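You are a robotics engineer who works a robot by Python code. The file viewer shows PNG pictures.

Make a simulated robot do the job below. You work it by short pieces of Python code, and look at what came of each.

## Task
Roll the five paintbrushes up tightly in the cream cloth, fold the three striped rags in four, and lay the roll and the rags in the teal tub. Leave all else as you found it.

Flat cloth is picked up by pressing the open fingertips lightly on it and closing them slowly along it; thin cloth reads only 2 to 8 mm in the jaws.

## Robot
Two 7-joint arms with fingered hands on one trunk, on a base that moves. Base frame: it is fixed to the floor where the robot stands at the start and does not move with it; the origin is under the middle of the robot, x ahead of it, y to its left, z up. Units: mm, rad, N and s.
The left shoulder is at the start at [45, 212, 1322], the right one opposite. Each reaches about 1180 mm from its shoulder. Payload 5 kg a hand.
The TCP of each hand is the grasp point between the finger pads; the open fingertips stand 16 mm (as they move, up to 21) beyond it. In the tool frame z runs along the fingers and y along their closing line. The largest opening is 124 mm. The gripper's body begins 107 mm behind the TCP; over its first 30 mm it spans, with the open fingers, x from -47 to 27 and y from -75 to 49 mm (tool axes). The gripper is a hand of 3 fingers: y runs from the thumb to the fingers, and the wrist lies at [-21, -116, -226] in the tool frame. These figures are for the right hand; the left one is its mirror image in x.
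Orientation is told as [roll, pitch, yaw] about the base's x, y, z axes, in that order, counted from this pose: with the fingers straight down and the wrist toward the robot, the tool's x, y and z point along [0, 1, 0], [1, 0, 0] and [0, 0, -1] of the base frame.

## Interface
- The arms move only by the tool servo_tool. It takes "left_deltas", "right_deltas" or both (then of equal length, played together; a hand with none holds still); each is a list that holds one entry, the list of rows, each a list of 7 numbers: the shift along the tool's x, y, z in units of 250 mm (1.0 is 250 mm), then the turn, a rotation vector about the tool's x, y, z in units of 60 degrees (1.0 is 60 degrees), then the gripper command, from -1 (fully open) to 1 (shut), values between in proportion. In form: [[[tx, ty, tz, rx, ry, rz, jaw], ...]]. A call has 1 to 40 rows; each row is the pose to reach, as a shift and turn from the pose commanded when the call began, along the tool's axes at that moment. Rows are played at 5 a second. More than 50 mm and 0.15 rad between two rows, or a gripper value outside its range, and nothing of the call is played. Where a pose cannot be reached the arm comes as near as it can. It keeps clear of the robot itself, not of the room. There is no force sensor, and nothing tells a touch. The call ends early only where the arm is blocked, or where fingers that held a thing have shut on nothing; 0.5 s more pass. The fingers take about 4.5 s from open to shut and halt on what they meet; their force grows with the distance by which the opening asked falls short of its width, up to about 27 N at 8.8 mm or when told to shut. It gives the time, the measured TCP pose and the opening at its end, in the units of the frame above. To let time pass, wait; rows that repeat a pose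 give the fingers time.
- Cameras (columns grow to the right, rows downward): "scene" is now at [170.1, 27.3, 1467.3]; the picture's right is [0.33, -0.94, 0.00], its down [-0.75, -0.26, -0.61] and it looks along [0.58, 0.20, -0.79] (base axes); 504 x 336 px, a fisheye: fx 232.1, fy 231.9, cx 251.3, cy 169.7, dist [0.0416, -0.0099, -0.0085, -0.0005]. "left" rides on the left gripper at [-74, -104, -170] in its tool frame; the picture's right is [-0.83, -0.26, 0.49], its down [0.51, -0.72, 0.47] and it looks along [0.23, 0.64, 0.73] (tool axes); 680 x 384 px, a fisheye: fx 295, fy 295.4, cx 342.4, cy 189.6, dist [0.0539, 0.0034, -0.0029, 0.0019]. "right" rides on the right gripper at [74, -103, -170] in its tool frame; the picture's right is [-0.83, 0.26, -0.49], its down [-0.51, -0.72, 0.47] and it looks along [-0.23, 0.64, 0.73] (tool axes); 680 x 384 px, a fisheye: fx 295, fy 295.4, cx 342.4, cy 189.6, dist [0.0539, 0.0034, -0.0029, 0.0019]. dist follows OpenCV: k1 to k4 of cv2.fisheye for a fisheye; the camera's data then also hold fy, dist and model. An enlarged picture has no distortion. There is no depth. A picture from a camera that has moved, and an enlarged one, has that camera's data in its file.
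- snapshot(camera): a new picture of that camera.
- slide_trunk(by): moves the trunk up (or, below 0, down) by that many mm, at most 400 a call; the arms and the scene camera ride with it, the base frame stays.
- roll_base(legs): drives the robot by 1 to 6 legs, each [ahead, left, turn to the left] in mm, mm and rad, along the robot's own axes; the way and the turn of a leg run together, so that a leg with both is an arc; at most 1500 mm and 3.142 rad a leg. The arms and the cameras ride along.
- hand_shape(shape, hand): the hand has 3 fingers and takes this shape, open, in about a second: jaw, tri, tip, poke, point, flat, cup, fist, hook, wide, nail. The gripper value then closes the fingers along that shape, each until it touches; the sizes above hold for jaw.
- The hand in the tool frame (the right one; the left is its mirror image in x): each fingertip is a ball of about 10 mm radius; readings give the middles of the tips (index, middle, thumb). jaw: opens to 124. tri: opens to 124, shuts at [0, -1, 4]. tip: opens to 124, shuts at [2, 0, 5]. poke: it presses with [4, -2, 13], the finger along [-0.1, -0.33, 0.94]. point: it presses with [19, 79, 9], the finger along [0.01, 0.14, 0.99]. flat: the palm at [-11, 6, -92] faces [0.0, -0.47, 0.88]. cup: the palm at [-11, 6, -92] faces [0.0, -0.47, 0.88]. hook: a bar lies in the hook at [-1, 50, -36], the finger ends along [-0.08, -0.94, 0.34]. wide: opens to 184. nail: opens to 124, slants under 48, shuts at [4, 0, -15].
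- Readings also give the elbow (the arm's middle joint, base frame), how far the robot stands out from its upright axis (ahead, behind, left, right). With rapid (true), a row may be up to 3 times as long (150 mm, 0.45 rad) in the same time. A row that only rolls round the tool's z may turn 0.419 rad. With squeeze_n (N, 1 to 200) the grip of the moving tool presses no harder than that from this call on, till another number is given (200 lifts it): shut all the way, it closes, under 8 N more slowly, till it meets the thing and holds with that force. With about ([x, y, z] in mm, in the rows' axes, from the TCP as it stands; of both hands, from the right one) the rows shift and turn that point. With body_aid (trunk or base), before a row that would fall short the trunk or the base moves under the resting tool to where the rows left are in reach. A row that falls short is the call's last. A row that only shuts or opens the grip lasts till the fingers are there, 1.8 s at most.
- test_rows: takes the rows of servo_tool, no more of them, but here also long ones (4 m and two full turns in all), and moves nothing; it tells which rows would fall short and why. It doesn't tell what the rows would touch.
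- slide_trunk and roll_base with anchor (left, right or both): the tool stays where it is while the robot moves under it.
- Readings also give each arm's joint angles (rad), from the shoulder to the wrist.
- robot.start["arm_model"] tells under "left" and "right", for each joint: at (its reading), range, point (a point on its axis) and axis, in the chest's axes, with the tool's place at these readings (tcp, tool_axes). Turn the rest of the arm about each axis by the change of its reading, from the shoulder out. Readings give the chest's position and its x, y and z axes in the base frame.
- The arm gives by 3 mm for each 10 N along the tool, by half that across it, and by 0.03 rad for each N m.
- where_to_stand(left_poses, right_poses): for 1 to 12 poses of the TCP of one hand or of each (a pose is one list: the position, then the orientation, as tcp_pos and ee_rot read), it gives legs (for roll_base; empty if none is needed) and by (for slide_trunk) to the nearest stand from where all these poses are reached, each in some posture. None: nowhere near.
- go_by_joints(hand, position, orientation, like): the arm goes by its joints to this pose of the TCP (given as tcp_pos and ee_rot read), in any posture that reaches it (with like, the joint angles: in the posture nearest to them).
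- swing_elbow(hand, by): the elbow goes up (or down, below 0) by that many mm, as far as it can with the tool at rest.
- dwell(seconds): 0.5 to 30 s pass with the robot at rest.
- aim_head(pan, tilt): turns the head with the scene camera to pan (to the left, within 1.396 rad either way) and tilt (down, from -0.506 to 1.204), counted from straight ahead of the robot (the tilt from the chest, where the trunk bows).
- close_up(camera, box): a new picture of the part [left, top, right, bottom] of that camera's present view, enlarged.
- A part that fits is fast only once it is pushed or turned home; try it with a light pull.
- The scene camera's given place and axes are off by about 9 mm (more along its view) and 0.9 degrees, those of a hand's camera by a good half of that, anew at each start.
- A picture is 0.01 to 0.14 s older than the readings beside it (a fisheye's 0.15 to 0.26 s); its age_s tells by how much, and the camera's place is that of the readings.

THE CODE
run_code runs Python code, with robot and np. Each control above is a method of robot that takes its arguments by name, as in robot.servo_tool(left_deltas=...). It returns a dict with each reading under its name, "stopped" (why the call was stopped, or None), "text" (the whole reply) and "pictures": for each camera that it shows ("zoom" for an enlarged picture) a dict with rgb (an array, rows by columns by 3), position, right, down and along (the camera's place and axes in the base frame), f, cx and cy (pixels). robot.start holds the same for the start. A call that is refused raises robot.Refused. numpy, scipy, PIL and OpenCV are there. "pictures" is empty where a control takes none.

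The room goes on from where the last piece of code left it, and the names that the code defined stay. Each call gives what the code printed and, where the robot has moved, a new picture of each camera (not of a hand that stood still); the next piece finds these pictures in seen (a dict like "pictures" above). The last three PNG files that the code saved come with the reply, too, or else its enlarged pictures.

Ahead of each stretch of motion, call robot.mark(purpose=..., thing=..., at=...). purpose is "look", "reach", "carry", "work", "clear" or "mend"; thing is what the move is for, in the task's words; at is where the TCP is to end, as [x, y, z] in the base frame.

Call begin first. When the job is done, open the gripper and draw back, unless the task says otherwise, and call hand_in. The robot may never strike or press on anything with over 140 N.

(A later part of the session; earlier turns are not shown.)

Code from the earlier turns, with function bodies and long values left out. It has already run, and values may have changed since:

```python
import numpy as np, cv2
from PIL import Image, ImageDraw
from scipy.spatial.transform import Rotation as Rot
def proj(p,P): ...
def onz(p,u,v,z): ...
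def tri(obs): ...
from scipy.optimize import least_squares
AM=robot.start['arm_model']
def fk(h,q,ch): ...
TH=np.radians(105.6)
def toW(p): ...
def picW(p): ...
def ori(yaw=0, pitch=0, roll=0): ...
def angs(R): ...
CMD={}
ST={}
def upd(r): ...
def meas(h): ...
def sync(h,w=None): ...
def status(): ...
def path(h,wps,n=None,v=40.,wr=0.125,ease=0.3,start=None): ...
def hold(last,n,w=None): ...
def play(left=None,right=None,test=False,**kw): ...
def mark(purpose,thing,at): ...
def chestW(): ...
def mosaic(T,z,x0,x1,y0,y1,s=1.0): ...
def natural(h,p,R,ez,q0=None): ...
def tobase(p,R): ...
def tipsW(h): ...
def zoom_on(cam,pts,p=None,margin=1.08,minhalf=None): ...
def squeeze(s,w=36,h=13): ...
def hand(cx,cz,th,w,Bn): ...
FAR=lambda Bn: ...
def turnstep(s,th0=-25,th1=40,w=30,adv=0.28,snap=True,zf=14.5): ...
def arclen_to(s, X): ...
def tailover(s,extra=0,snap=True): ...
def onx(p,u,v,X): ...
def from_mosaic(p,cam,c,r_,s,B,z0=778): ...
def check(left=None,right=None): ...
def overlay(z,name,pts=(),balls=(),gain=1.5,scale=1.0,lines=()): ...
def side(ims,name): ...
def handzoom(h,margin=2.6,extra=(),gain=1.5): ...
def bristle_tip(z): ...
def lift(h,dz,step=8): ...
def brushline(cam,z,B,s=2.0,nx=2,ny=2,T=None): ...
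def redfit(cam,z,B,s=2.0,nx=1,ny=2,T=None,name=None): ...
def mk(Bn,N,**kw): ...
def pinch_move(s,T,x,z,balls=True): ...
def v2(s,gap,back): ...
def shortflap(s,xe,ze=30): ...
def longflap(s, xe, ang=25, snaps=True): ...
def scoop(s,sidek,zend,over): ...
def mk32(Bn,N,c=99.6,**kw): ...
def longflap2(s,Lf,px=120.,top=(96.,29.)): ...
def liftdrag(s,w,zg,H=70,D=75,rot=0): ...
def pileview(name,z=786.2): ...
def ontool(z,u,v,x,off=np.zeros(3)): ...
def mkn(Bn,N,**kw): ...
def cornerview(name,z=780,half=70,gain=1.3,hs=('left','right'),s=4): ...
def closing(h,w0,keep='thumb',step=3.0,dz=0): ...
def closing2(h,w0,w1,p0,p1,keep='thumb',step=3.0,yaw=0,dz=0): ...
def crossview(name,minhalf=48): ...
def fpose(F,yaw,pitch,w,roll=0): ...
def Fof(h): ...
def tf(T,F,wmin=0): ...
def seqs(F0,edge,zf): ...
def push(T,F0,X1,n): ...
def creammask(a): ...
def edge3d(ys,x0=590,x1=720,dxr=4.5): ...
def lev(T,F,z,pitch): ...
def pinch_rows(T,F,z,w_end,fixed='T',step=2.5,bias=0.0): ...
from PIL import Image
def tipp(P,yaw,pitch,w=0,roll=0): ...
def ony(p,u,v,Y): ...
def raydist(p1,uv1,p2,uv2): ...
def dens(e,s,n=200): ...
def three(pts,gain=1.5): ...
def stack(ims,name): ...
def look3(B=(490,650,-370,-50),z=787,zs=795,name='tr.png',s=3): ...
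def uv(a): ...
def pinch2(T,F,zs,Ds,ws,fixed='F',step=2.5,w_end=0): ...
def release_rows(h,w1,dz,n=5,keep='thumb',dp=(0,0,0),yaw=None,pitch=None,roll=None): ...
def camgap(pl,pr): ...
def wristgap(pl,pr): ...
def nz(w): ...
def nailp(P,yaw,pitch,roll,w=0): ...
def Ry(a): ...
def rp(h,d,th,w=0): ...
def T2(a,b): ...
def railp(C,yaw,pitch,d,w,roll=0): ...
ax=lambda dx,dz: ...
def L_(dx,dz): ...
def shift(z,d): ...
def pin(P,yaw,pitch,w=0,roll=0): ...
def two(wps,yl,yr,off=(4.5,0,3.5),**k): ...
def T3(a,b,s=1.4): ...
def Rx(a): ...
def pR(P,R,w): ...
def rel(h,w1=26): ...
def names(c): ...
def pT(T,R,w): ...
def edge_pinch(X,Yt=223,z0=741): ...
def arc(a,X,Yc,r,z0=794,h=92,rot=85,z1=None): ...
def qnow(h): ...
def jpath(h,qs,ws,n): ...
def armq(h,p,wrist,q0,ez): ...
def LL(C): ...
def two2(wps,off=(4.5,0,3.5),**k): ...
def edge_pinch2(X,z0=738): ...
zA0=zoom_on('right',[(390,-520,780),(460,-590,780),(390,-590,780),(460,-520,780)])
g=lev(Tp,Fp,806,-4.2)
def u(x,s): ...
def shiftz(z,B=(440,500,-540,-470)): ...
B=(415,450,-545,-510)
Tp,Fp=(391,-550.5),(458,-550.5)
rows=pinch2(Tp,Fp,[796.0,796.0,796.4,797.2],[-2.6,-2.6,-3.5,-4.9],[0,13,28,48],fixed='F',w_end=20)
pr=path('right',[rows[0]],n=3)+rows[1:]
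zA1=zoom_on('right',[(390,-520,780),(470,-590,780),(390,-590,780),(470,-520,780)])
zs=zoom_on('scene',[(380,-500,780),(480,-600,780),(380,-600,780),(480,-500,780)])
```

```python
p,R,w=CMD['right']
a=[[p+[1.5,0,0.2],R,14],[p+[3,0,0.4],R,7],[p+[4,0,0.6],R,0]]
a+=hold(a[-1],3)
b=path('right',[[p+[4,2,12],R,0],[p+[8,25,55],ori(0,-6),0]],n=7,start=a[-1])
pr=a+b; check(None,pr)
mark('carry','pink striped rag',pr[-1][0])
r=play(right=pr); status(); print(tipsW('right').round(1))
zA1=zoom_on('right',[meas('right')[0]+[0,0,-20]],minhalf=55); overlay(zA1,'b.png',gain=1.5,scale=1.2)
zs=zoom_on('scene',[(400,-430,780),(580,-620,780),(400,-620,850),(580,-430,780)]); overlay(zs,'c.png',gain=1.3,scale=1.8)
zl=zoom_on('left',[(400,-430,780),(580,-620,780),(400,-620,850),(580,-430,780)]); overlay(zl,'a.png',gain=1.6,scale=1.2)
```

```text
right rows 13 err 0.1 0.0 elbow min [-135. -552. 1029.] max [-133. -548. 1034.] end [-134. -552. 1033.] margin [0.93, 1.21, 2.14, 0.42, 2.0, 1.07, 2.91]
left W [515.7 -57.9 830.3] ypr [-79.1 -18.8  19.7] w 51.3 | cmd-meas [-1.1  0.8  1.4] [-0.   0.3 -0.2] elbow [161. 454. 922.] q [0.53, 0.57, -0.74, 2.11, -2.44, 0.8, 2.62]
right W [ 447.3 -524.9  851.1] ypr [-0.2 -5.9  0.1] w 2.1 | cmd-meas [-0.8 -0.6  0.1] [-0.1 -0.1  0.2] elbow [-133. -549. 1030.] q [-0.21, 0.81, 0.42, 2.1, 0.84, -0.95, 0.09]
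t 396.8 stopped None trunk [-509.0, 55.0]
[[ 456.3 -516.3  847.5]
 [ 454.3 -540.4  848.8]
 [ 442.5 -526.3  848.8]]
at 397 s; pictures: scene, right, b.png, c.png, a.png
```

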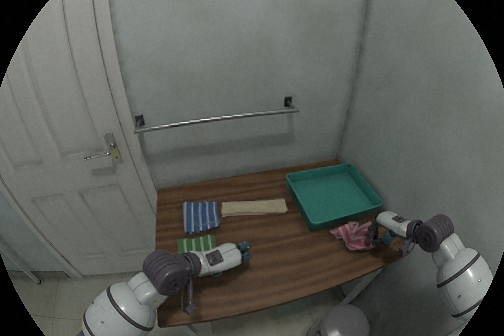

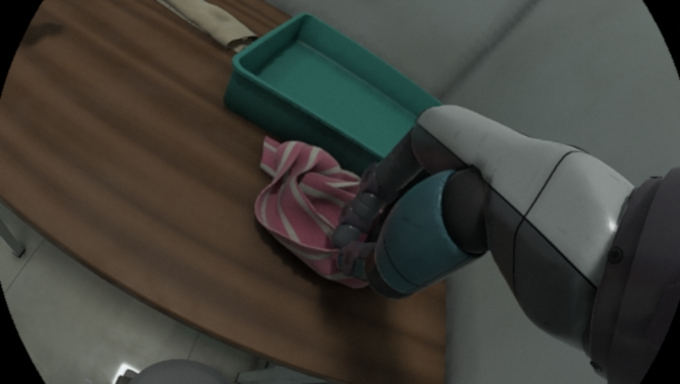

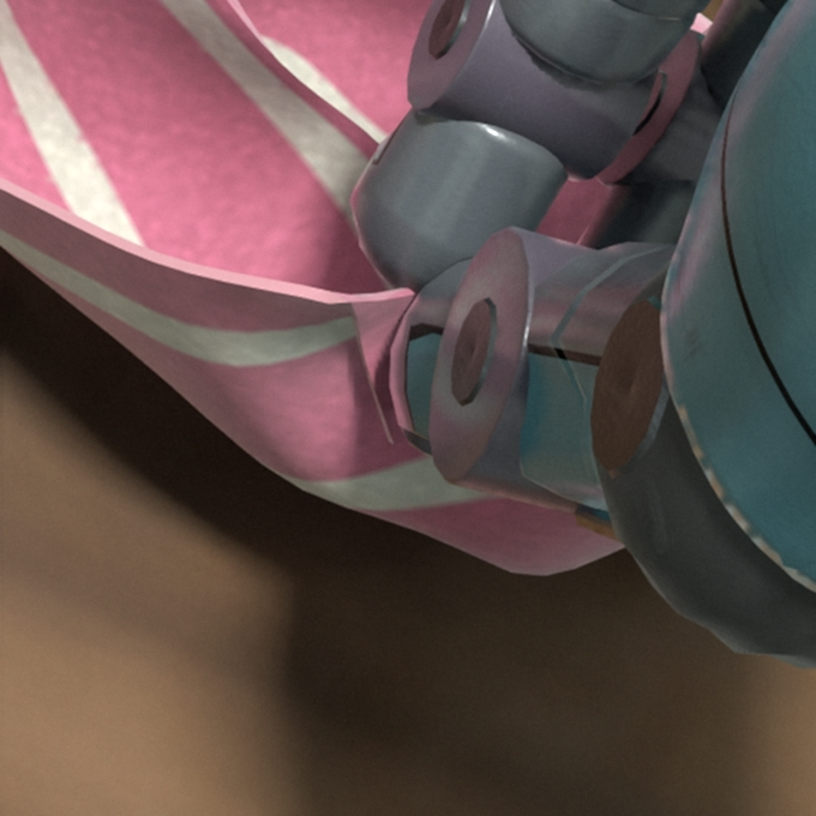

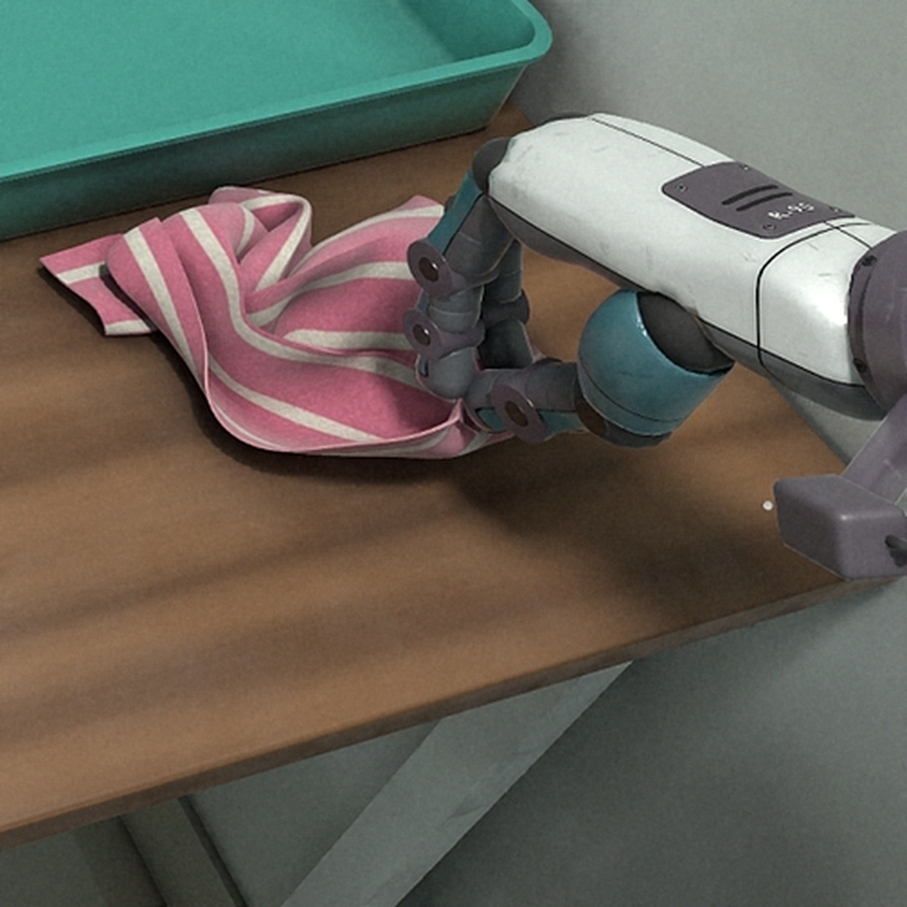

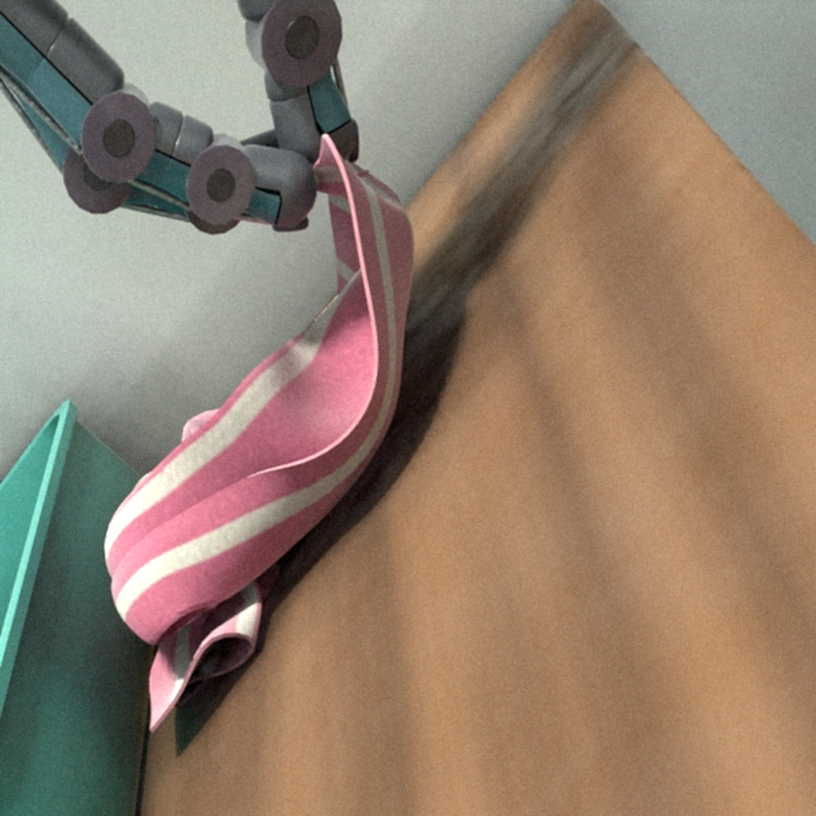

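```python
print('start at W',toW(np.zeros(3)).round(),np.degrees(TH))
print({k:ST[k] for k in ST if k not in ('pictures','text','arm_model') and 'left_' not in k and 'right_' not in k})
import glob,os
print(sorted(os.listdir('.')))
s0=picW(robot.start['pictures']['scene'])
L=[((x,-700,0),(x,700,0)) for x in ()]
pts=[(x,y,0) for x in range(-900,301,200) for y in range(-700,501,200)]
def grid_on(p,name,sc=2):
    im=Image.fromarray(p['rgb']).resize((p['rgb'].shape[1]*sc,p['rgb'].shape[0]*sc),Image.LANCZOS); d=ImageDraw.Draw(im)
    for t in pts:
        t=np.array(t,float)
        if (t-p['position'])@p['along']<100: continue
        uv=(proj(p,t)+.5)*sc; d.line([uv[0]-3,uv[1],uv[0]+3,uv[1]],fill=(255,0,0)); d.line([uv[0],uv[1]-3,uv[0],uv[1]+3],fill=(255,0,0)); d.text(tuple(uv+2),'%d,%d'%(t[0]/100,t[1]/100),fill=(255,255,0))
    im.save(name)
grid_on(s0,'a.png'); grid_on(picW(robot.start['pictures']['right']),'b.png'); grid_on(picW(robot.start['pictures']['left']),'c.png')
```

```text
start at W [560. 590.   0.] 105.6
{'stopped': None, 'time': 396.8, 'trunk travel left (down, up)': [-509.0, 55.0], 'robot x, y, heading': [710.9, -401.6, 1.793], 'stands out': [580.0, 260.0, 540.0, 650.0], 'chest position': [705.1, -376.1, 1329.5], 'chest axes': [[-0.2103, 0.9267, -0.3113], [-0.9752, -0.2213, 0.0], [-0.0689, 0.3036, 0.9503]], 'head pan, tilt': [-0.199, 0.681], "right joints allow a turn about the tool's z of": [4.887, -3.491], 'cut short': 'leg 1', "left joints allow a turn about the tool's z of": [4.712, -0.524], 'stopped in row 6 (left hand)': 'the held thing left the tool; the commanded pose is now the measured one', 'stopped in row 6 (right hand)': 'the held thing left the tool; the commanded pose is now the measured one', 'stopped in row 7 (left hand)': 'the held thing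 left the tool; the commanded pose is now the measured one'}
['.link', '.mark', '.new', '.shown', 'a.png', 'b.png', 'c.png', 'cv.png', 'hz.png', 'lib.py', 'lib2.py', 'lib3.py', 'lib4.py', 'lib5.py', 'lib6.py', 'now.json', 'pics', 'printed.txt', 'rail.png', 's.png', 's0.png', 'scene.png', 'sim.png', 'sim.py', 'start_left.png', 'start_right.png', 'start_scene.png', 'tips_left.png', 'tips_right.png', 'tips_scene.png', 'tl.png', 'top0.png', 'top1.png', 'top2.png', 'top_left.png', 'top_right.png', 'top_scene.png', 'tr.png', 'z4.png', 'z5.png', 'zs.png', 'zw.png']
at 397 s; pictures: a.png, b.png, c.png
```

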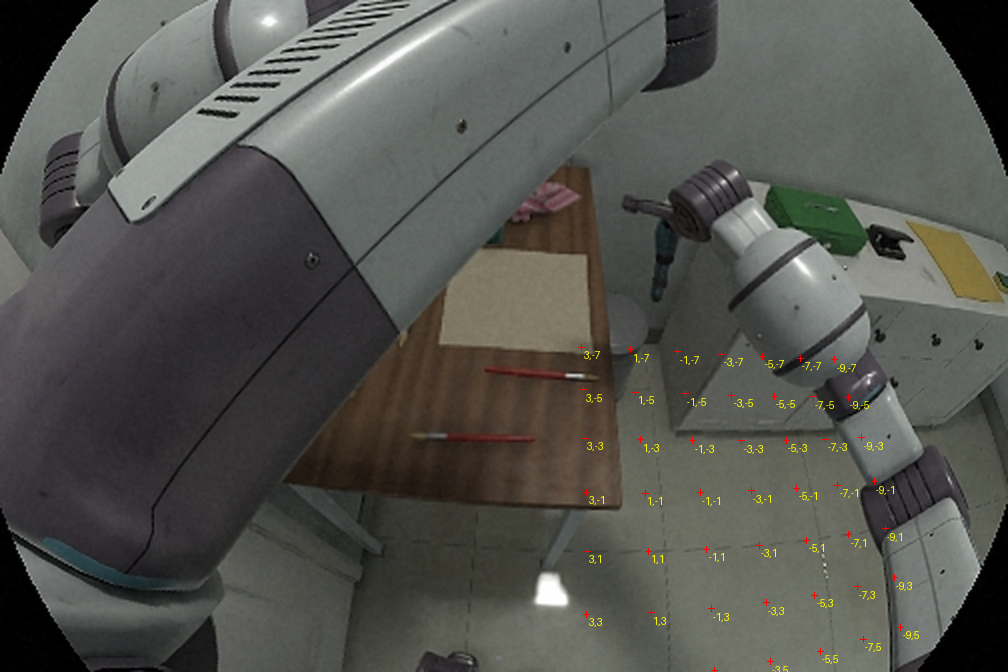

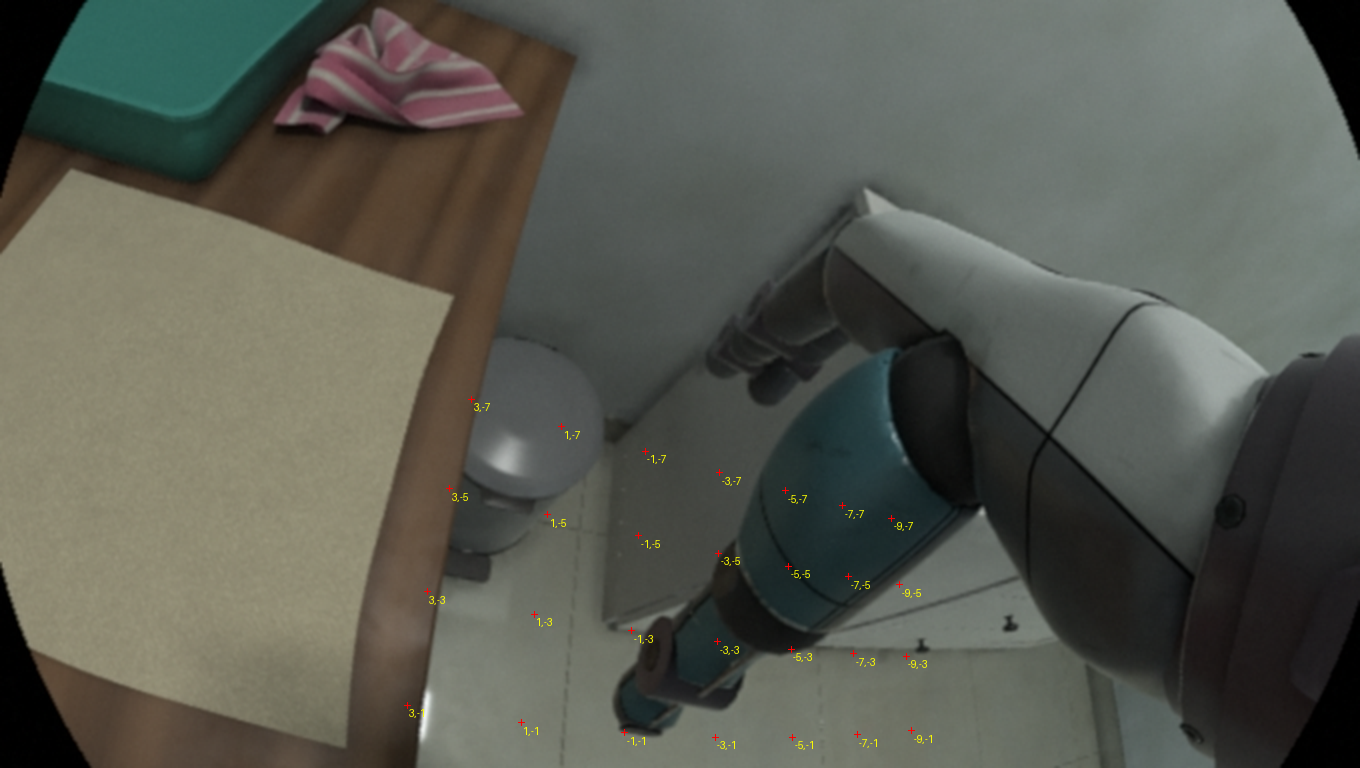

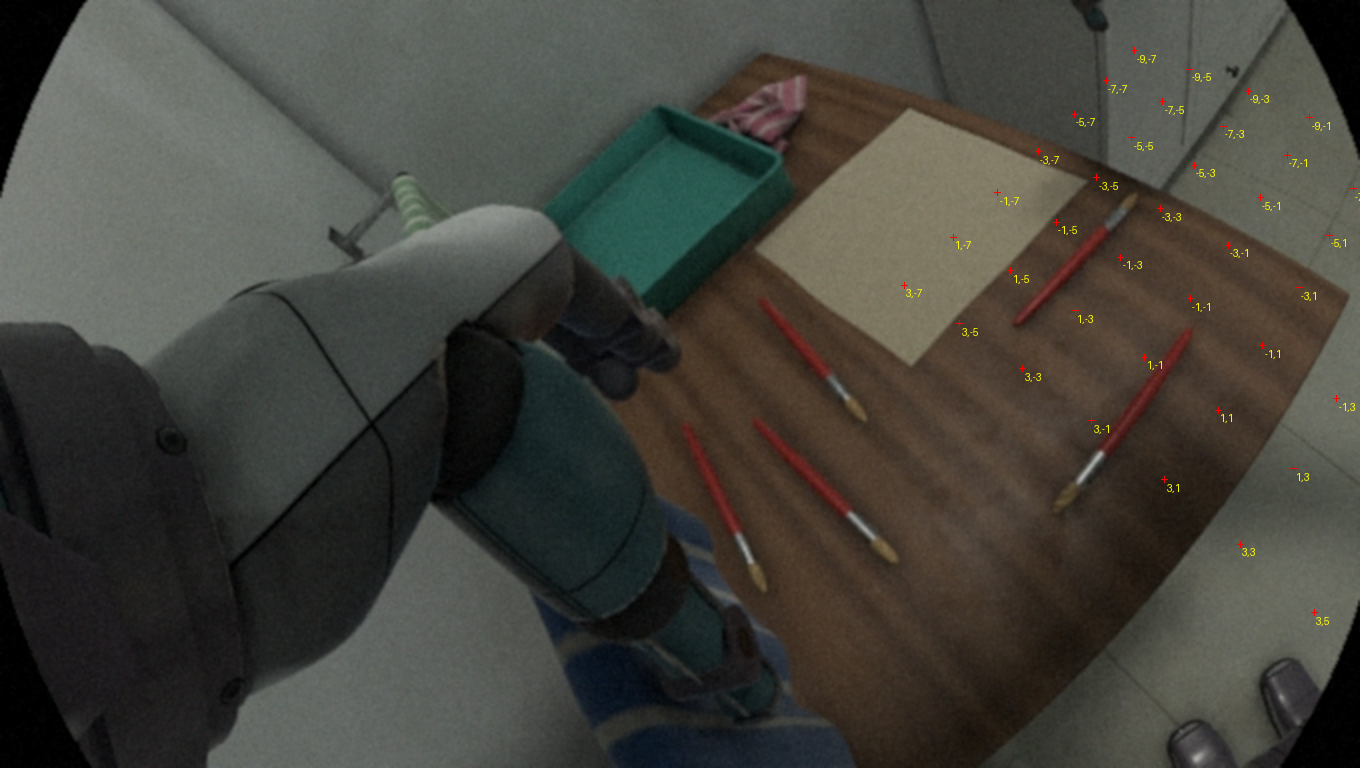

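```python
ch=chestW(); chB=(ch[0]+[-280,100,0],ch[1])
def nat2(h,p,R,ez,q0,chx):
    def f(q):
        pp,RR,pts=fk(h,q,chx); return np.concatenate([pp-p,300*Rot.from_matrix(RR@R.T).as_rotvec(),[0.3*(pts[3][2]-ez)]])
    rg=np.array(AM[h]['range']); s=least_squares(f,np.clip(q0,rg[:,0]+.01,rg[:,1]-.01),bounds=(rg[:,0],rg[:,1])); return s.x,fk(h,s.x,chx)[2][3],s.cost
np.set_printoptions(precision=2,suppress=True,linewidth=160)
qL0=np.array([1.0,0.3,-0.9,1.9,-0.3,-1.2,1.2]); qR0=np.array([0.46,0.72,-0.63,2.2,0,-1.3,0.9])
print('left')
for P,a in (((320,190,915),(0,-10,-75)),((320,40,915),(0,-10,-75)),((320,40,915),(30,-10,-75)),((320,40,915),(-30,-10,-75)),((360,220,1070),(0,-30,-20)),((500,220,930),(0,-20,-20)),((360,220,805),(0,-30,-10))):
    for ez in (950,1050):
        q,el,c=nat2('left',np.array(P,float),ori(*a),ez,qL0,chB); print(P,a,q,el.round(),round(c,1))
print('right')
for P,a in (((320,-20,1150),(0,-40,0)),((320,-20,1150),(0,-30,20)),((360,-5,1070),(0,-30,20)),((500,-5,930),(0,-20,20)),((360,-5,805),(0,-30,10))):
    for ez in (980,1080):
        q,el,c=nat2('right',np.array(P,float),ori(*a),ez,qR0,chB); print(P,a,q,el.round(),round(c,1))
```

```text
left
(320, 190, 915) (0, -10, -75) [ 0.36  0.76 -0.45  1.88 -1.05  0.31  3.  ] [-180.  639.  968.] 27.6
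(320, 190, 915) (0, -10, -75) [ 0.6   0.97 -0.84  1.89  0.16  0.15  1.95] [-120.  697. 1050.] 0.0
(320, 40, 915) (0, -10, -75) [ 0.58  0.66 -0.8   1.9   0.75 -0.12  1.16] [-101.  589.  950.] 0.0
(320, 40, 915) (0, -10, -75) [ 0.87  0.8  -1.18  1.92 -0.9  -0.2   3.  ] [ -28.  633. 1027.] 39.6
(320, 40, 915) (30, -10, -75) [ 0.66  0.64 -1.1   2.04 -0.82 -0.83  2.72] [-80. 576. 950.] 0.0
(320, 40, 915) (30, -10, -75) [ 1.07  0.72 -1.59  2.04 -0.8  -1.09  3.  ] [  33.  597. 1043.] 3.4
(320, 40, 915) (-30, -10, -75) [ 0.73  0.55 -0.7   1.6  -1.06  0.77  2.98] [-38. 544. 950.] 0.0
(320, 40, 915) (-30, -10, -75) [ 1.05  0.73 -1.22  1.6  -0.43  0.54  2.57] [  34.  604. 1050.] 0.0
(360, 220, 1070) (0, -30, -20) [ 0.57  0.63 -0.33  2.35  0.25 -1.13  0.84] [-99. 588. 950.] 0.0
(360, 220, 1070) (0, -30, -20) [ 0.75  0.89 -0.62  2.35  0.2  -1.06  1.2 ] [ -65.  674. 1050.] 0.0
(500, 220, 930) (0, -20, -20) [ 0.72  0.53 -0.45  1.85  0.37 -0.93  0.72] [-37. 542. 950.] 0.0
(500, 220, 930) (0, -20, -20) [ 0.96  0.78 -0.86  1.85  0.34 -0.82  1.13] [   7.  628. 1050.] 0.0
(360, 220, 805) (0, -30, -10) [ 0.46  0.7  -0.73  2.01 -0.38 -0.83  1.29] [-147.  608.  950.] 0.0
(360, 220, 805) (0, -30, -10) [ 0.87  0.89 -1.28  2.01 -0.44 -0.98  1.72] [ -43.  662. 1050.] 0.0
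right
(320, -20, 1150) (0, -40, 0) [ 0.81  0.6  -0.62  2.49 -0.1  -1.47  0.82] [ -56. -364.  980.] 0.0
(320, -20, 1150) (0, -40, 0) [ 1.07  0.8  -0.91  2.49 -0.06 -1.5   1.12] [ -22. -436. 1080.] 0.0
(320, -20, 1150) (0, -30, 20) [ 0.74  0.64 -0.36  2.44  0.41 -1.29  0.85] [ -85. -384.  980.] 0.0
(320, -20, 1150) (0, -30, 20) [ 0.93  0.89 -0.63  2.44  0.39 -1.17  1.15] [ -75. -469. 1080.] 0.0
(360, -5, 1070) (0, -30, 20) [ 0.71  0.68 -0.52  2.3   0.27 -1.08  0.92] [-102. -394.  980.] 0.0
(360, -5, 1070) (0, -30, 20) [ 0.96  0.89 -0.85  2.3   0.21 -1.01  1.26] [ -70. -466. 1080.] 0.0
(500, -5, 930) (0, -20, 20) [ 0.86  0.56 -0.66  1.79  0.4  -0.88  0.8 ] [ -35. -345.  980.] 0.0
(500, -5, 930) (0, -20, 20) [ 1.14  0.74 -1.08  1.79  0.35 -0.76  1.2 ] [   6. -414. 1080.] 0.0
(360, -5, 805) (0, -30, 10) [ 0.68  0.74 -0.99  1.97 -0.38 -0.84  1.42] [-128. -407.  980.] 0.0
(360, -5, 805) (0, -30, 10) [ 1.11  0.83 -1.54  1.97 -0.42 -0.98  1.82] [ -31. -443. 1080.] 0.0
at 397 s; pictures: none, as the robot has not moved
```

```python
Pw=np.array([630,100,935.]); Rw=ori(10,-10,-45)
qw,el,c=natural('left',Pw,Rw,960,q0=qL0); print(qw,el.round(),c)
q0=qnow('left')
hp=np.array([[0,-35,15],[0,35,15],[0,-83,-60],[0,70,-50],[-74,-104,-170],[37,-60,-100],[-37,-60,-100.]])
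for f in np.linspace(0,1,11):
    p,R,pts=fk('left',q0+(qw-q0)*f,chestW()); print(round(f,1),p.round(),np.round(angs(R)),pts[3].round(),(q0+(qw-q0)*f)[4:],'low',((p+hp@R.T)[:,2]).round())
```

```text
[ 0.44  0.72 -0.42  2.15  0.44 -0.78  1.21] [129. 522. 960.] 1.221978024204795e-25
0.0 [516. -58. 830.] [-79. -19.  20.] [161. 454. 922.] [-2.44  0.8   2.62] low [805. 828. 857. 897. 925. 912. 888.]
0.1 [506. -84. 876.] [-81. -32.  16.] [158. 461. 925.] [-2.16  0.64  2.48] low [846. 883. 882. 954. 943. 935. 918.]
0.2 [509. -94. 931.] [-79. -45.  12.] [154. 468. 928.] [-1.87  0.48  2.34] low [ 896.  945.  914. 1015.  965.  964.  953.]
0.3 [526. -87. 985.] [-69. -56.   4.] [151. 475. 932.] [-1.58  0.32  2.2 ] low [ 947. 1005.  949. 1071.  990.  992.  989.]
0.4 [ 555.  -64. 1028.] [-48. -64. -13.] [148. 482. 935.] [-1.29  0.17  2.06] low [ 990. 1053.  980. 1112. 1015. 1014. 1021.]
0.5 [ 590.  -31. 1054.] [-20. -64. -35.] [145. 489. 939.] [-1.    0.01  1.92] low [1017. 1080. 1001. 1135. 1040. 1026. 1045.]
0.6 [ 625.    8. 1059.] [  0. -57. -50.] [141. 496. 943.] [-0.71 -0.15  1.78] low [1024. 1083. 1010. 1135. 1061. 1028. 1058.]
0.7 [ 652.   45. 1043.] [ 10. -47. -54.] [138. 502. 947.] [-0.43 -0.31  1.64] low [1011. 1063. 1006. 1114. 1075. 1019. 1059.]
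0.8 [ 664.   75. 1011.] [ 14. -35. -52.] [135. 509. 951.] [-0.14 -0.47  1.5 ] low [ 983. 1024.  993. 1077. 1083. 1003. 1050.]
0.9 [657.  93. 972.] [ 13. -23. -48.] [132. 516. 956.] [ 0.15 -0.63  1.36] low [ 949.  976.  976. 1030. 1086.  984. 1035.]
1.0 [630. 100. 935.] [ 10. -10. -45.] [129. 522. 960.] [ 0.44 -0.78  1.21] low [ 918.  931.  962.  982. 1087.  968. 1020.]
at 397 s; pictures: none, as the robot has not moved
```

```python
mark('reach','pink striped rag',Pw)
pb,ob=tobase(Pw,Rw)
r=robot.go_by_joints(hand='left',position=pb,orientation=ob,like=[float(x) for x in qw]); upd(r); sync('left',52); status()
B=(480,680,-40,140)
zg=zoom_on('left',[(490,-30,790),(680,130,790),(490,130,790),(680,-30,790)]); overlay(zg,'a.png',gain=1.5,scale=1.2)
mark('carry','pink striped rag',meas('right')[0])
r=robot.roll_base(legs=[[-305,85,0]],anchor='right'); upd(r); print(r['stopped'],r['text'][:300])
sync('left',52); sync('right',0); status()
print(toW(np.array([*ST['robot x, y, heading'][:2],0])),np.degrees(ST['robot x, y, heading'][2]-TH),chestW()[0])
zg=zoom_on('scene',[(490,-30,790),(860,130,790),(490,130,790),(860,-60,790)]); overlay(zg,'b.png',gain=1.3,scale=1.8)
```

```text
left W [630.   99.8 935.1] ypr [  9.9 -10.  -44.9] w 51.3 | cmd-meas [0. 0. 0.] [0. 0. 0.] elbow [133. 531. 968.] q [0.45, 0.74, -0.45, 2.15, 0.43, -0.77, 1.25]
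right W [ 447.4 -524.8  850.8] ypr [-0.2 -5.9  0.1] w 2.1 | cmd-meas [-0.9 -0.7  0.4] [-0.1 -0.1  0.2] elbow [-133. -549. 1029.] q [-0.21, 0.81, 0.42, 2.1, 0.84, -0.95, 0.09]
t 402.0 stopped None trunk [-509.0, 55.0]
None time: 409.1
left_tcp_pos: [435.5, -113.7, 934.6]
left_ee_rot: [-0.784, -0.174, 2.016]
left_grip_width: 51.3
left_shape: jaw
left_fingertips: [[-8.6, 34.7, 5.2], [15.8, 34.8, 4.9], [-0.8, -36.8, 3.3]]
left_joint angles: [0.452, 0.744, -0.445, 2.149, 0.429, -0.771, 1.251]
left_elbow: [154.1, -707.8, 9
left W [333.4 201.1 934.6] ypr [  9.9 -10.  -44.9] w 51.3 | cmd-meas [0. 0. 0.] [0. 0. 0.] elbow [-163.  632.  968.] q [0.45, 0.74, -0.45, 2.15, 0.43, -0.77, 1.25]
right W [ 450.9 -523.5  850.3] ypr [-0.2 -6.3 -0.1] w 2.1 | cmd-meas [0. 0. 0.] [0. 0. 0.] elbow [-121. -445. 1032.] q [0.76, 0.8, -0.14, 1.27, 0.92, -0.95, -0.2]
t 409.1 stopped None trunk [-509.0, 55.0]
[-309.3  114.2    0. ] -2.8113715535303068 [-288.5  113.1 1329.3]
at 409 s; pictures: scene, right, left, a.png, b.png
```

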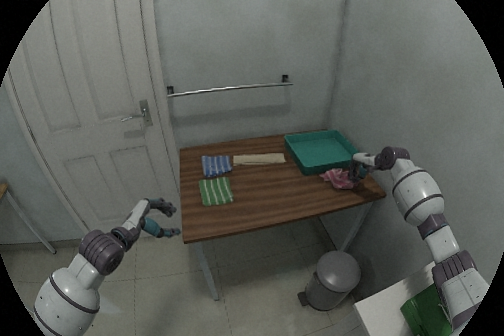

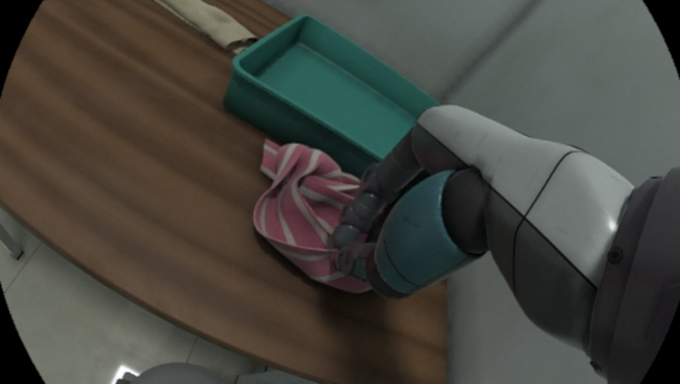

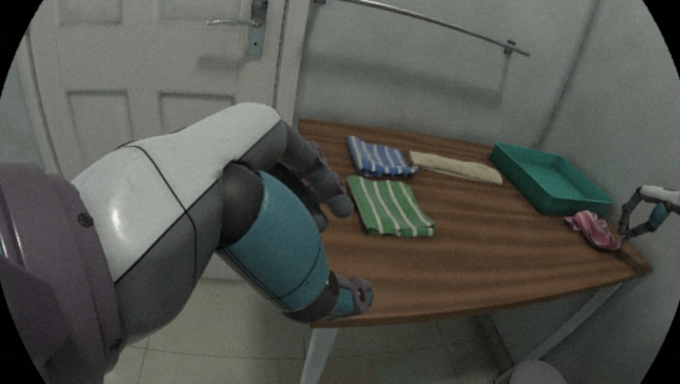

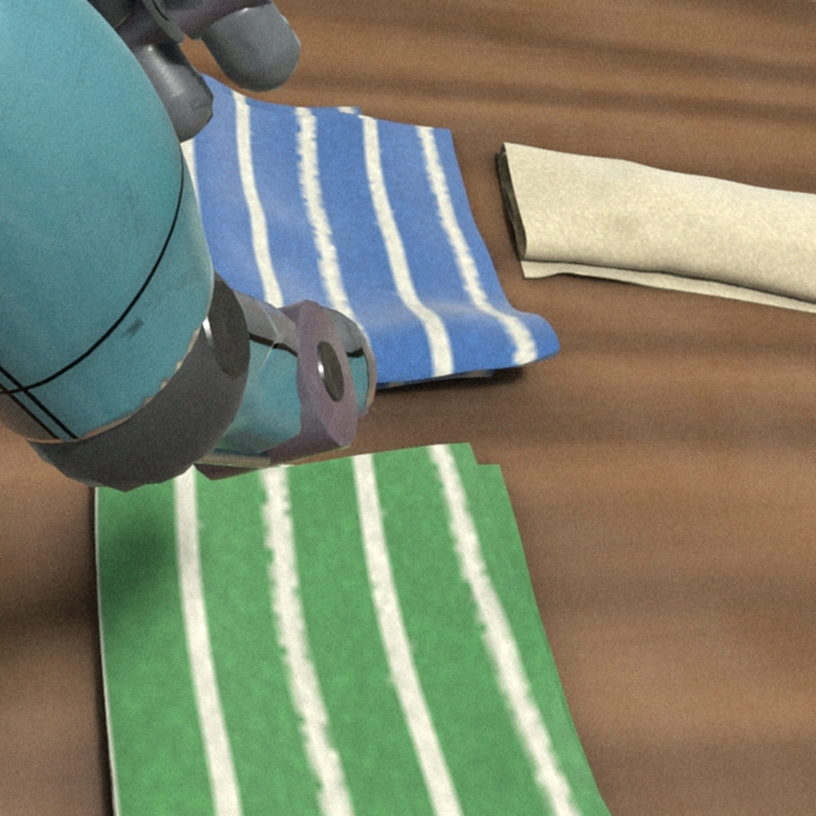

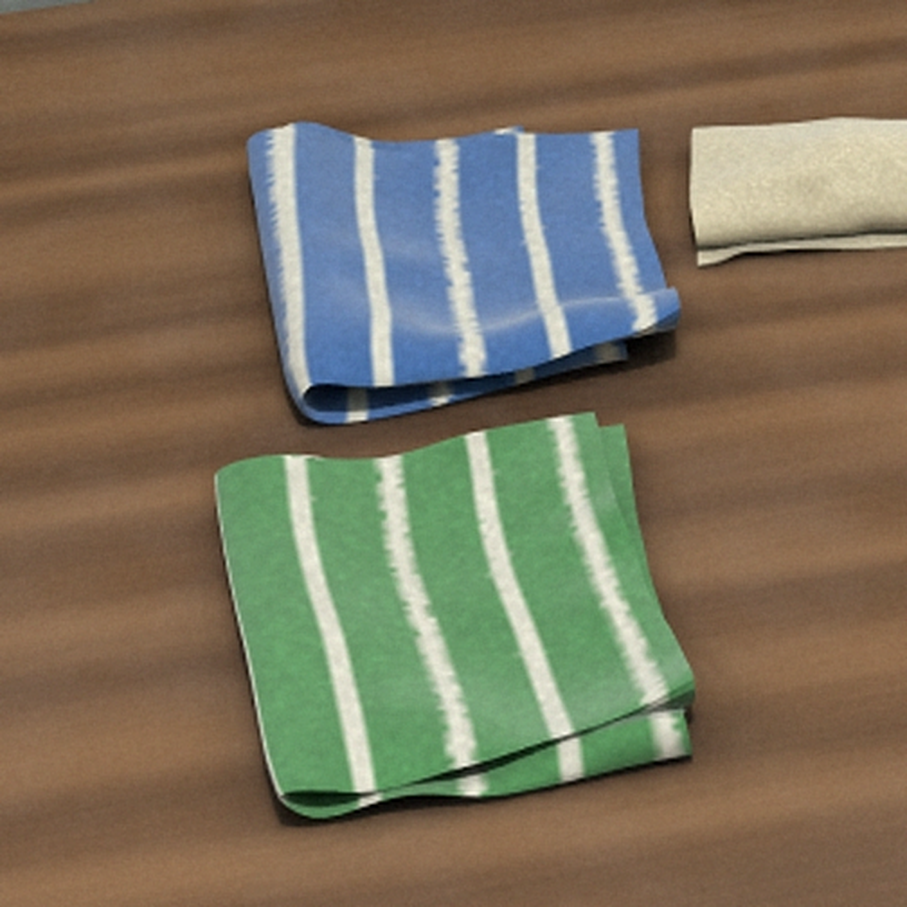

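```python
pr=path('right',[[np.array([440,-470,980.]),ori(0,-12,3),0],[np.array([405,-300,1130.]),ori(0,-22,8),0],[np.array([360,-40,1180.]),ori(0,-30,12),0]],v=28); check(None,pr)
pl=hold(CMD['left'],len(pr)); print(camgap(pl,pr),wristgap(pl,pr))
mark('carry','pink striped rag',pr[-1][0])
r=play(right=pr+hold(pr[-1],3)); status()
c=meas('right')[0]
pts=[c+[0,100,20],c+[0,-100,20],c+[0,100,-400],c+[0,-100,-400]]
zl,zr,zs=three(pts)
```

```text
right rows 30 err 0.2 0.0 elbow min [-147. -471.  983.] max [ -40. -338. 1050.] end [ -40. -338.  983.] margin [1.86, 0.92, 2.22, 0.19, 1.93, 0.57, 2.32]
318.26666161190474 521.7270195000731
left W [333.2 201.1 934.8] ypr [  9.9 -10.  -44.9] w 51.3 | cmd-meas [ 0.2  0.  -0.2] [0. 0. 0.] elbow [-163.  632.  968.] q [0.45, 0.74, -0.45, 2.15, 0.43, -0.77, 1.25]
right W [ 359.4  -40.9 1180.8] ypr [ -0.2 -30.   12.2] w 1.9 | cmd-meas [ 0.6  0.9 -0.8] [-0.2  0.   0.1] elbow [ -41. -335.  981.] q [0.87, 0.51, -0.34, 2.33, 0.36, -1.45, 0.68]
t 415.7 stopped None trunk [-509.0, 55.0]
at 416 s; pictures: scene, right, a.png, b.png, c.png
```

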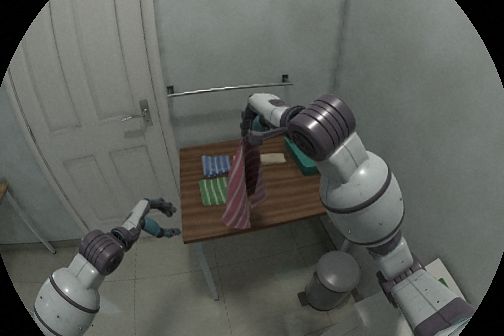

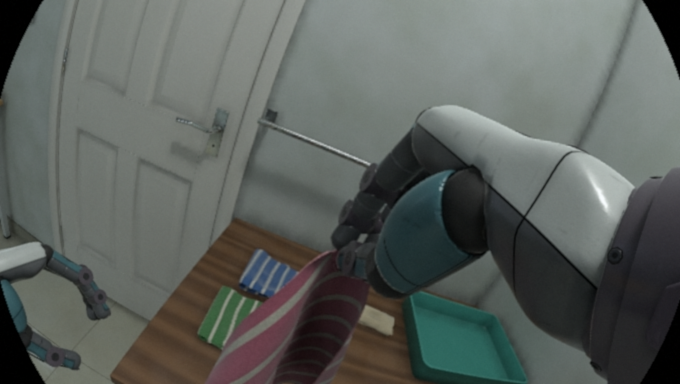

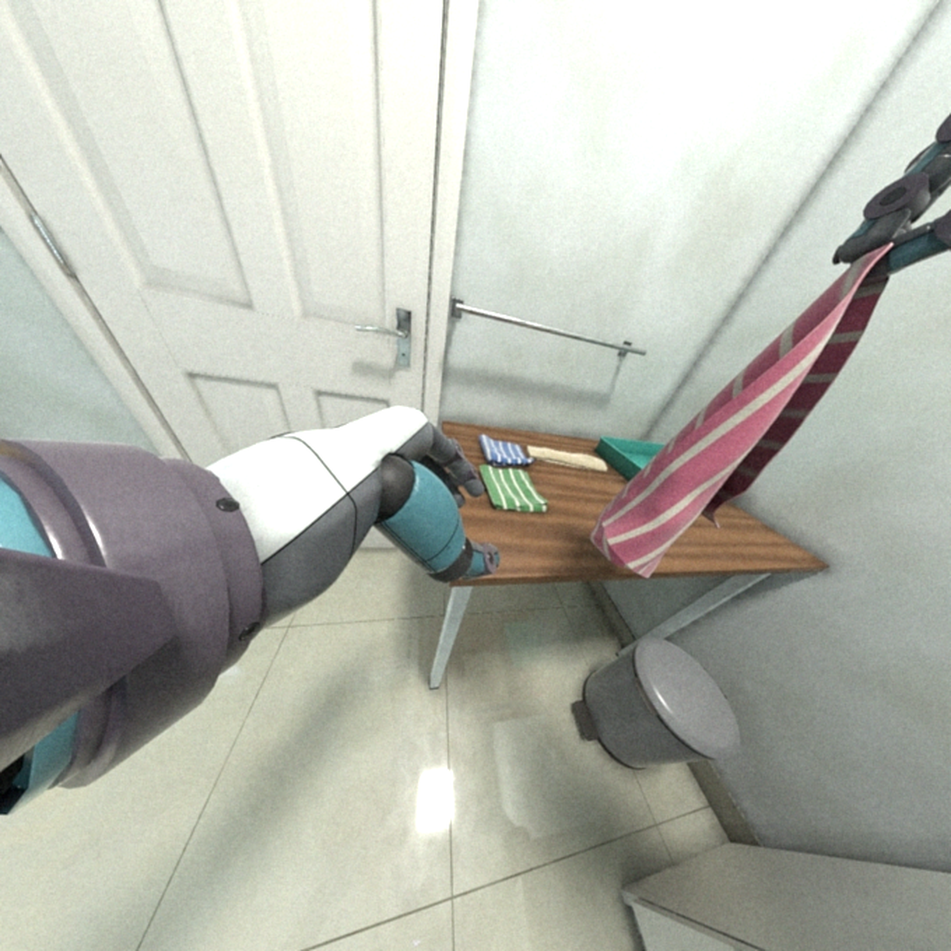

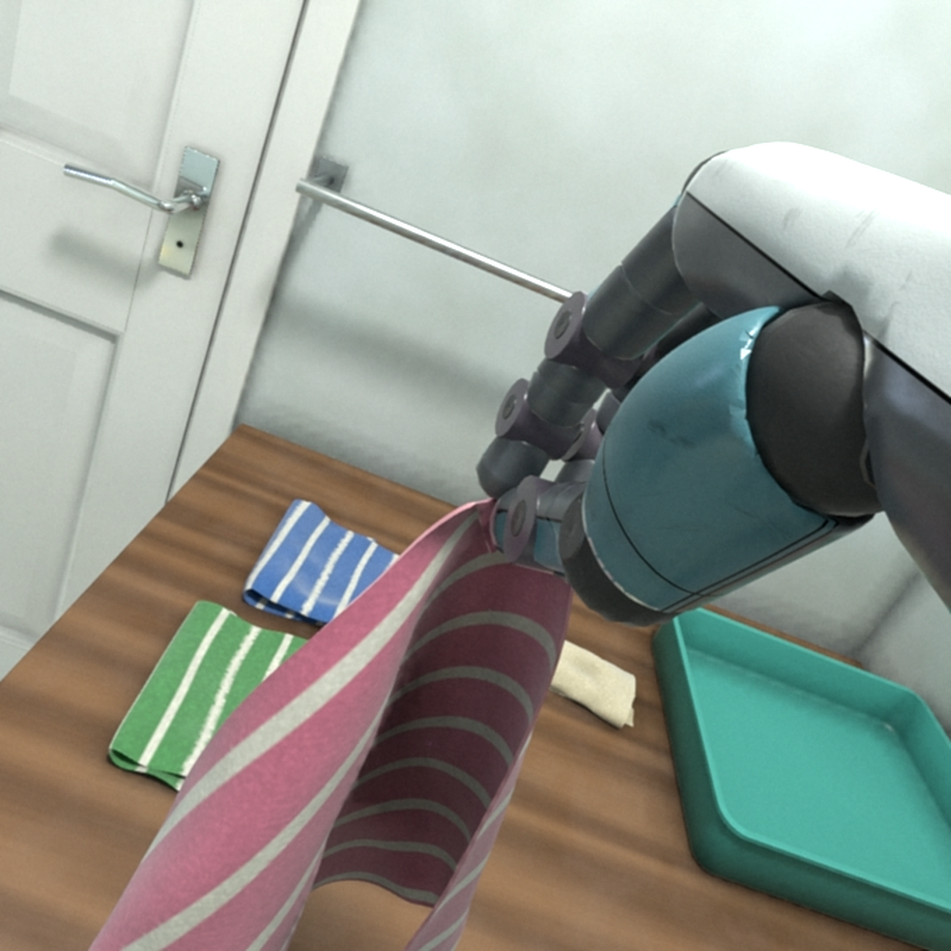

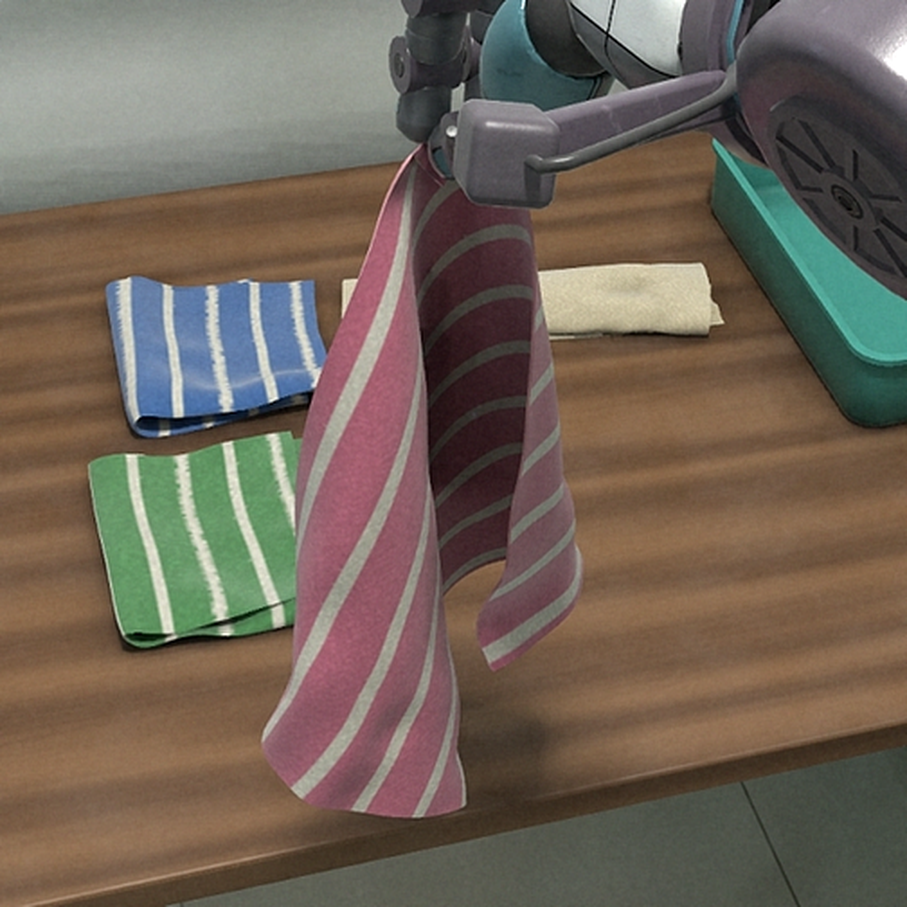

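```python
pts=[(360,40,1020),(360,-120,1020),(360,40,800),(360,-120,800)]
zl,zr,zs=three(pts)
zl2=zoom_on('left',[(360,-40,1180),(360,40,950),(360,-120,950)]); overlay(zl2,'b.png',gain=1.5,scale=1.4)
print(zl['position'],zs['position'],zr['position'])
```

```text
[ 188.6  248.8 1086.3] [-122.4   75.4 1480.8] [ 179.6   -1.  1286.7]
at 419 s; pictures: a.png, c.png, b.png
```

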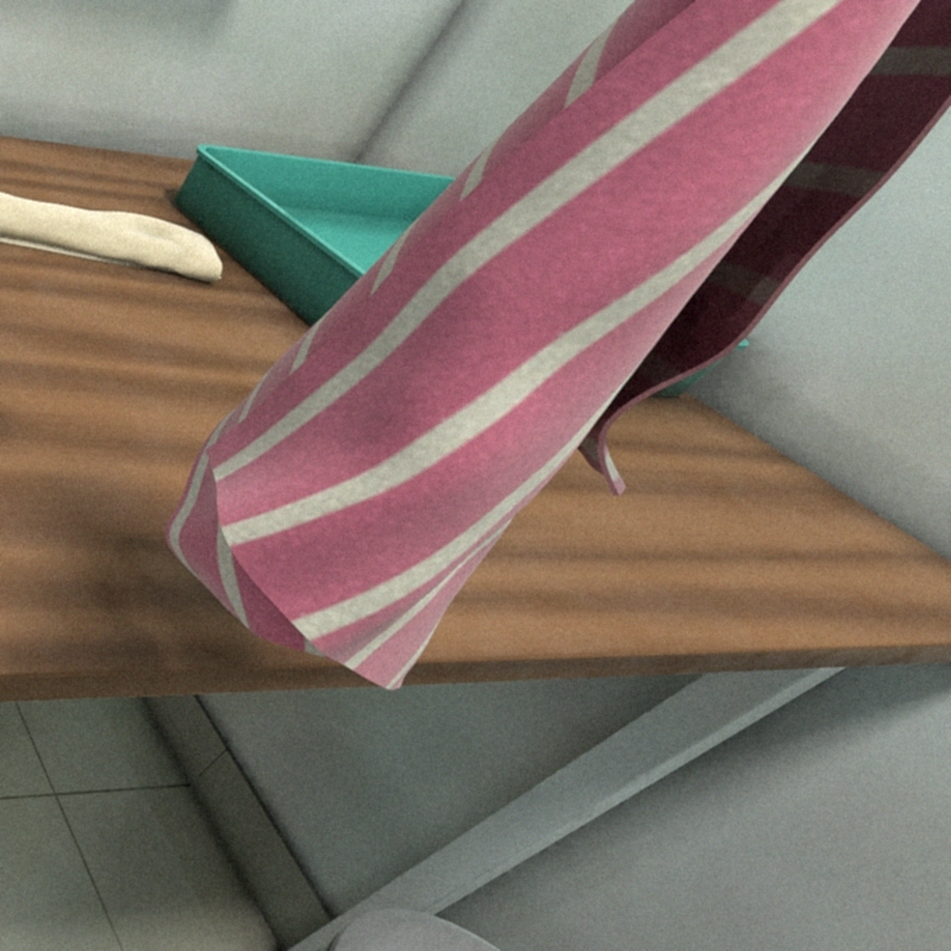

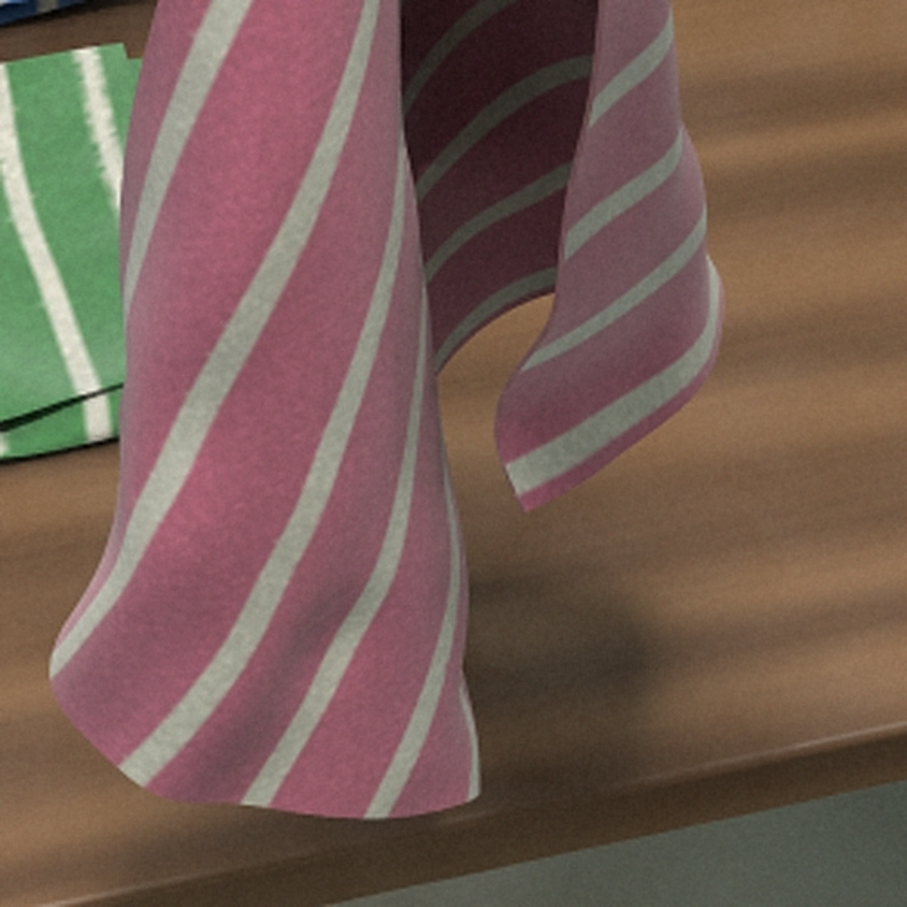

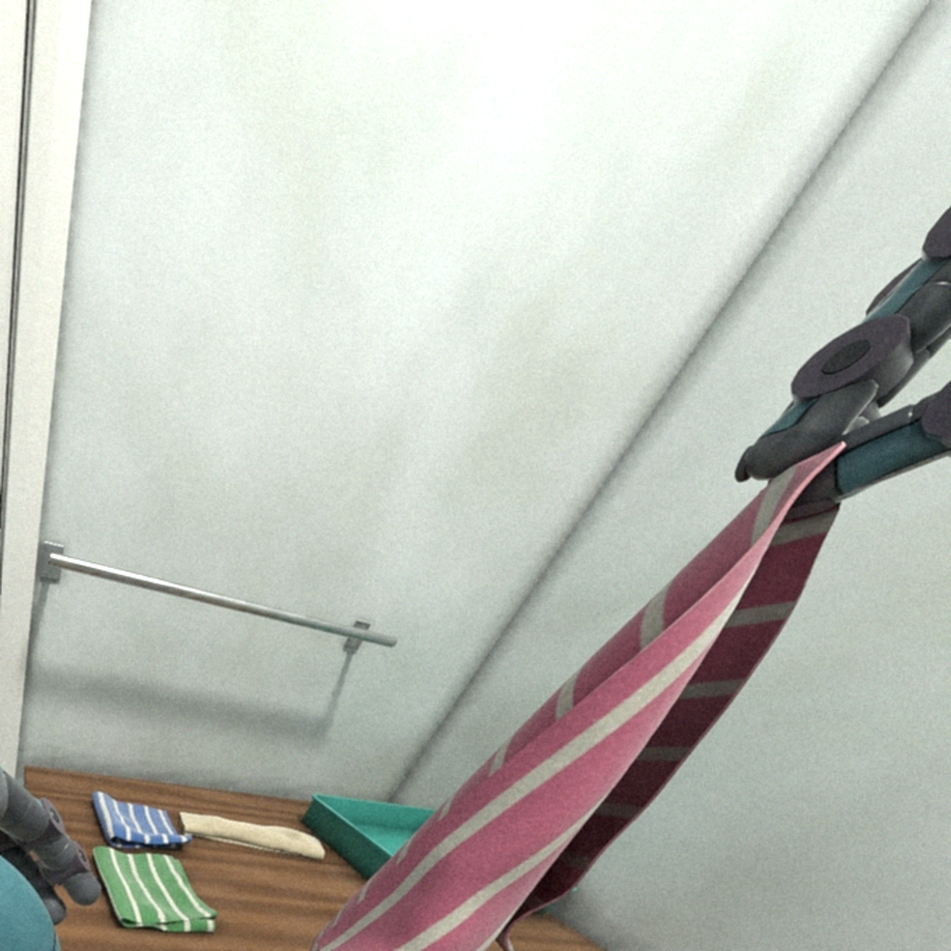

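```python
Ls=[(215,472),(228,535),(300,628),(350,665),(398,686)]; Ss=[(52,672),(135,778),(257,805),(376,817),(474,797)]
for a,b in zip(Ls,Ss): print(tri([(zl,u(a[0],1.4),u(a[1],1.4)),(zs,u(b[0],1.8),u(b[1],1.8))]))
print('B',tri([(zl,u(620,1.4),u(493,1.4)),(zs,u(527,1.8),u(512,1.8))]))
z5=zoom_on('left',[(370,15,935)],minhalf=45); overlay(z5,'a.png',gain=1.6,scale=1.4)
z6=zoom_on('scene',[(370,15,935)],minhalf=25); overlay(z6,'b.png',gain=1.5,scale=1.8)
```

```text
(array([323.6,  57.6, 932.9]), array([9.6, 9.6]))
(array([315.9,  43.7, 909.5]), array([13.3, 13.3]))
(array([305.4,  18.4, 893.2]), array([5.2, 5.2]))
(array([302.9,  -6.6, 880.7]), array([3.1, 3.1]))
(array([302.4, -28.2, 875.5]), array([0.4, 0.4]))
B (array([306.8, -39.8, 960.9]), array([0.3, 0.3]))
at 419 s; pictures: a.png, b.png
```

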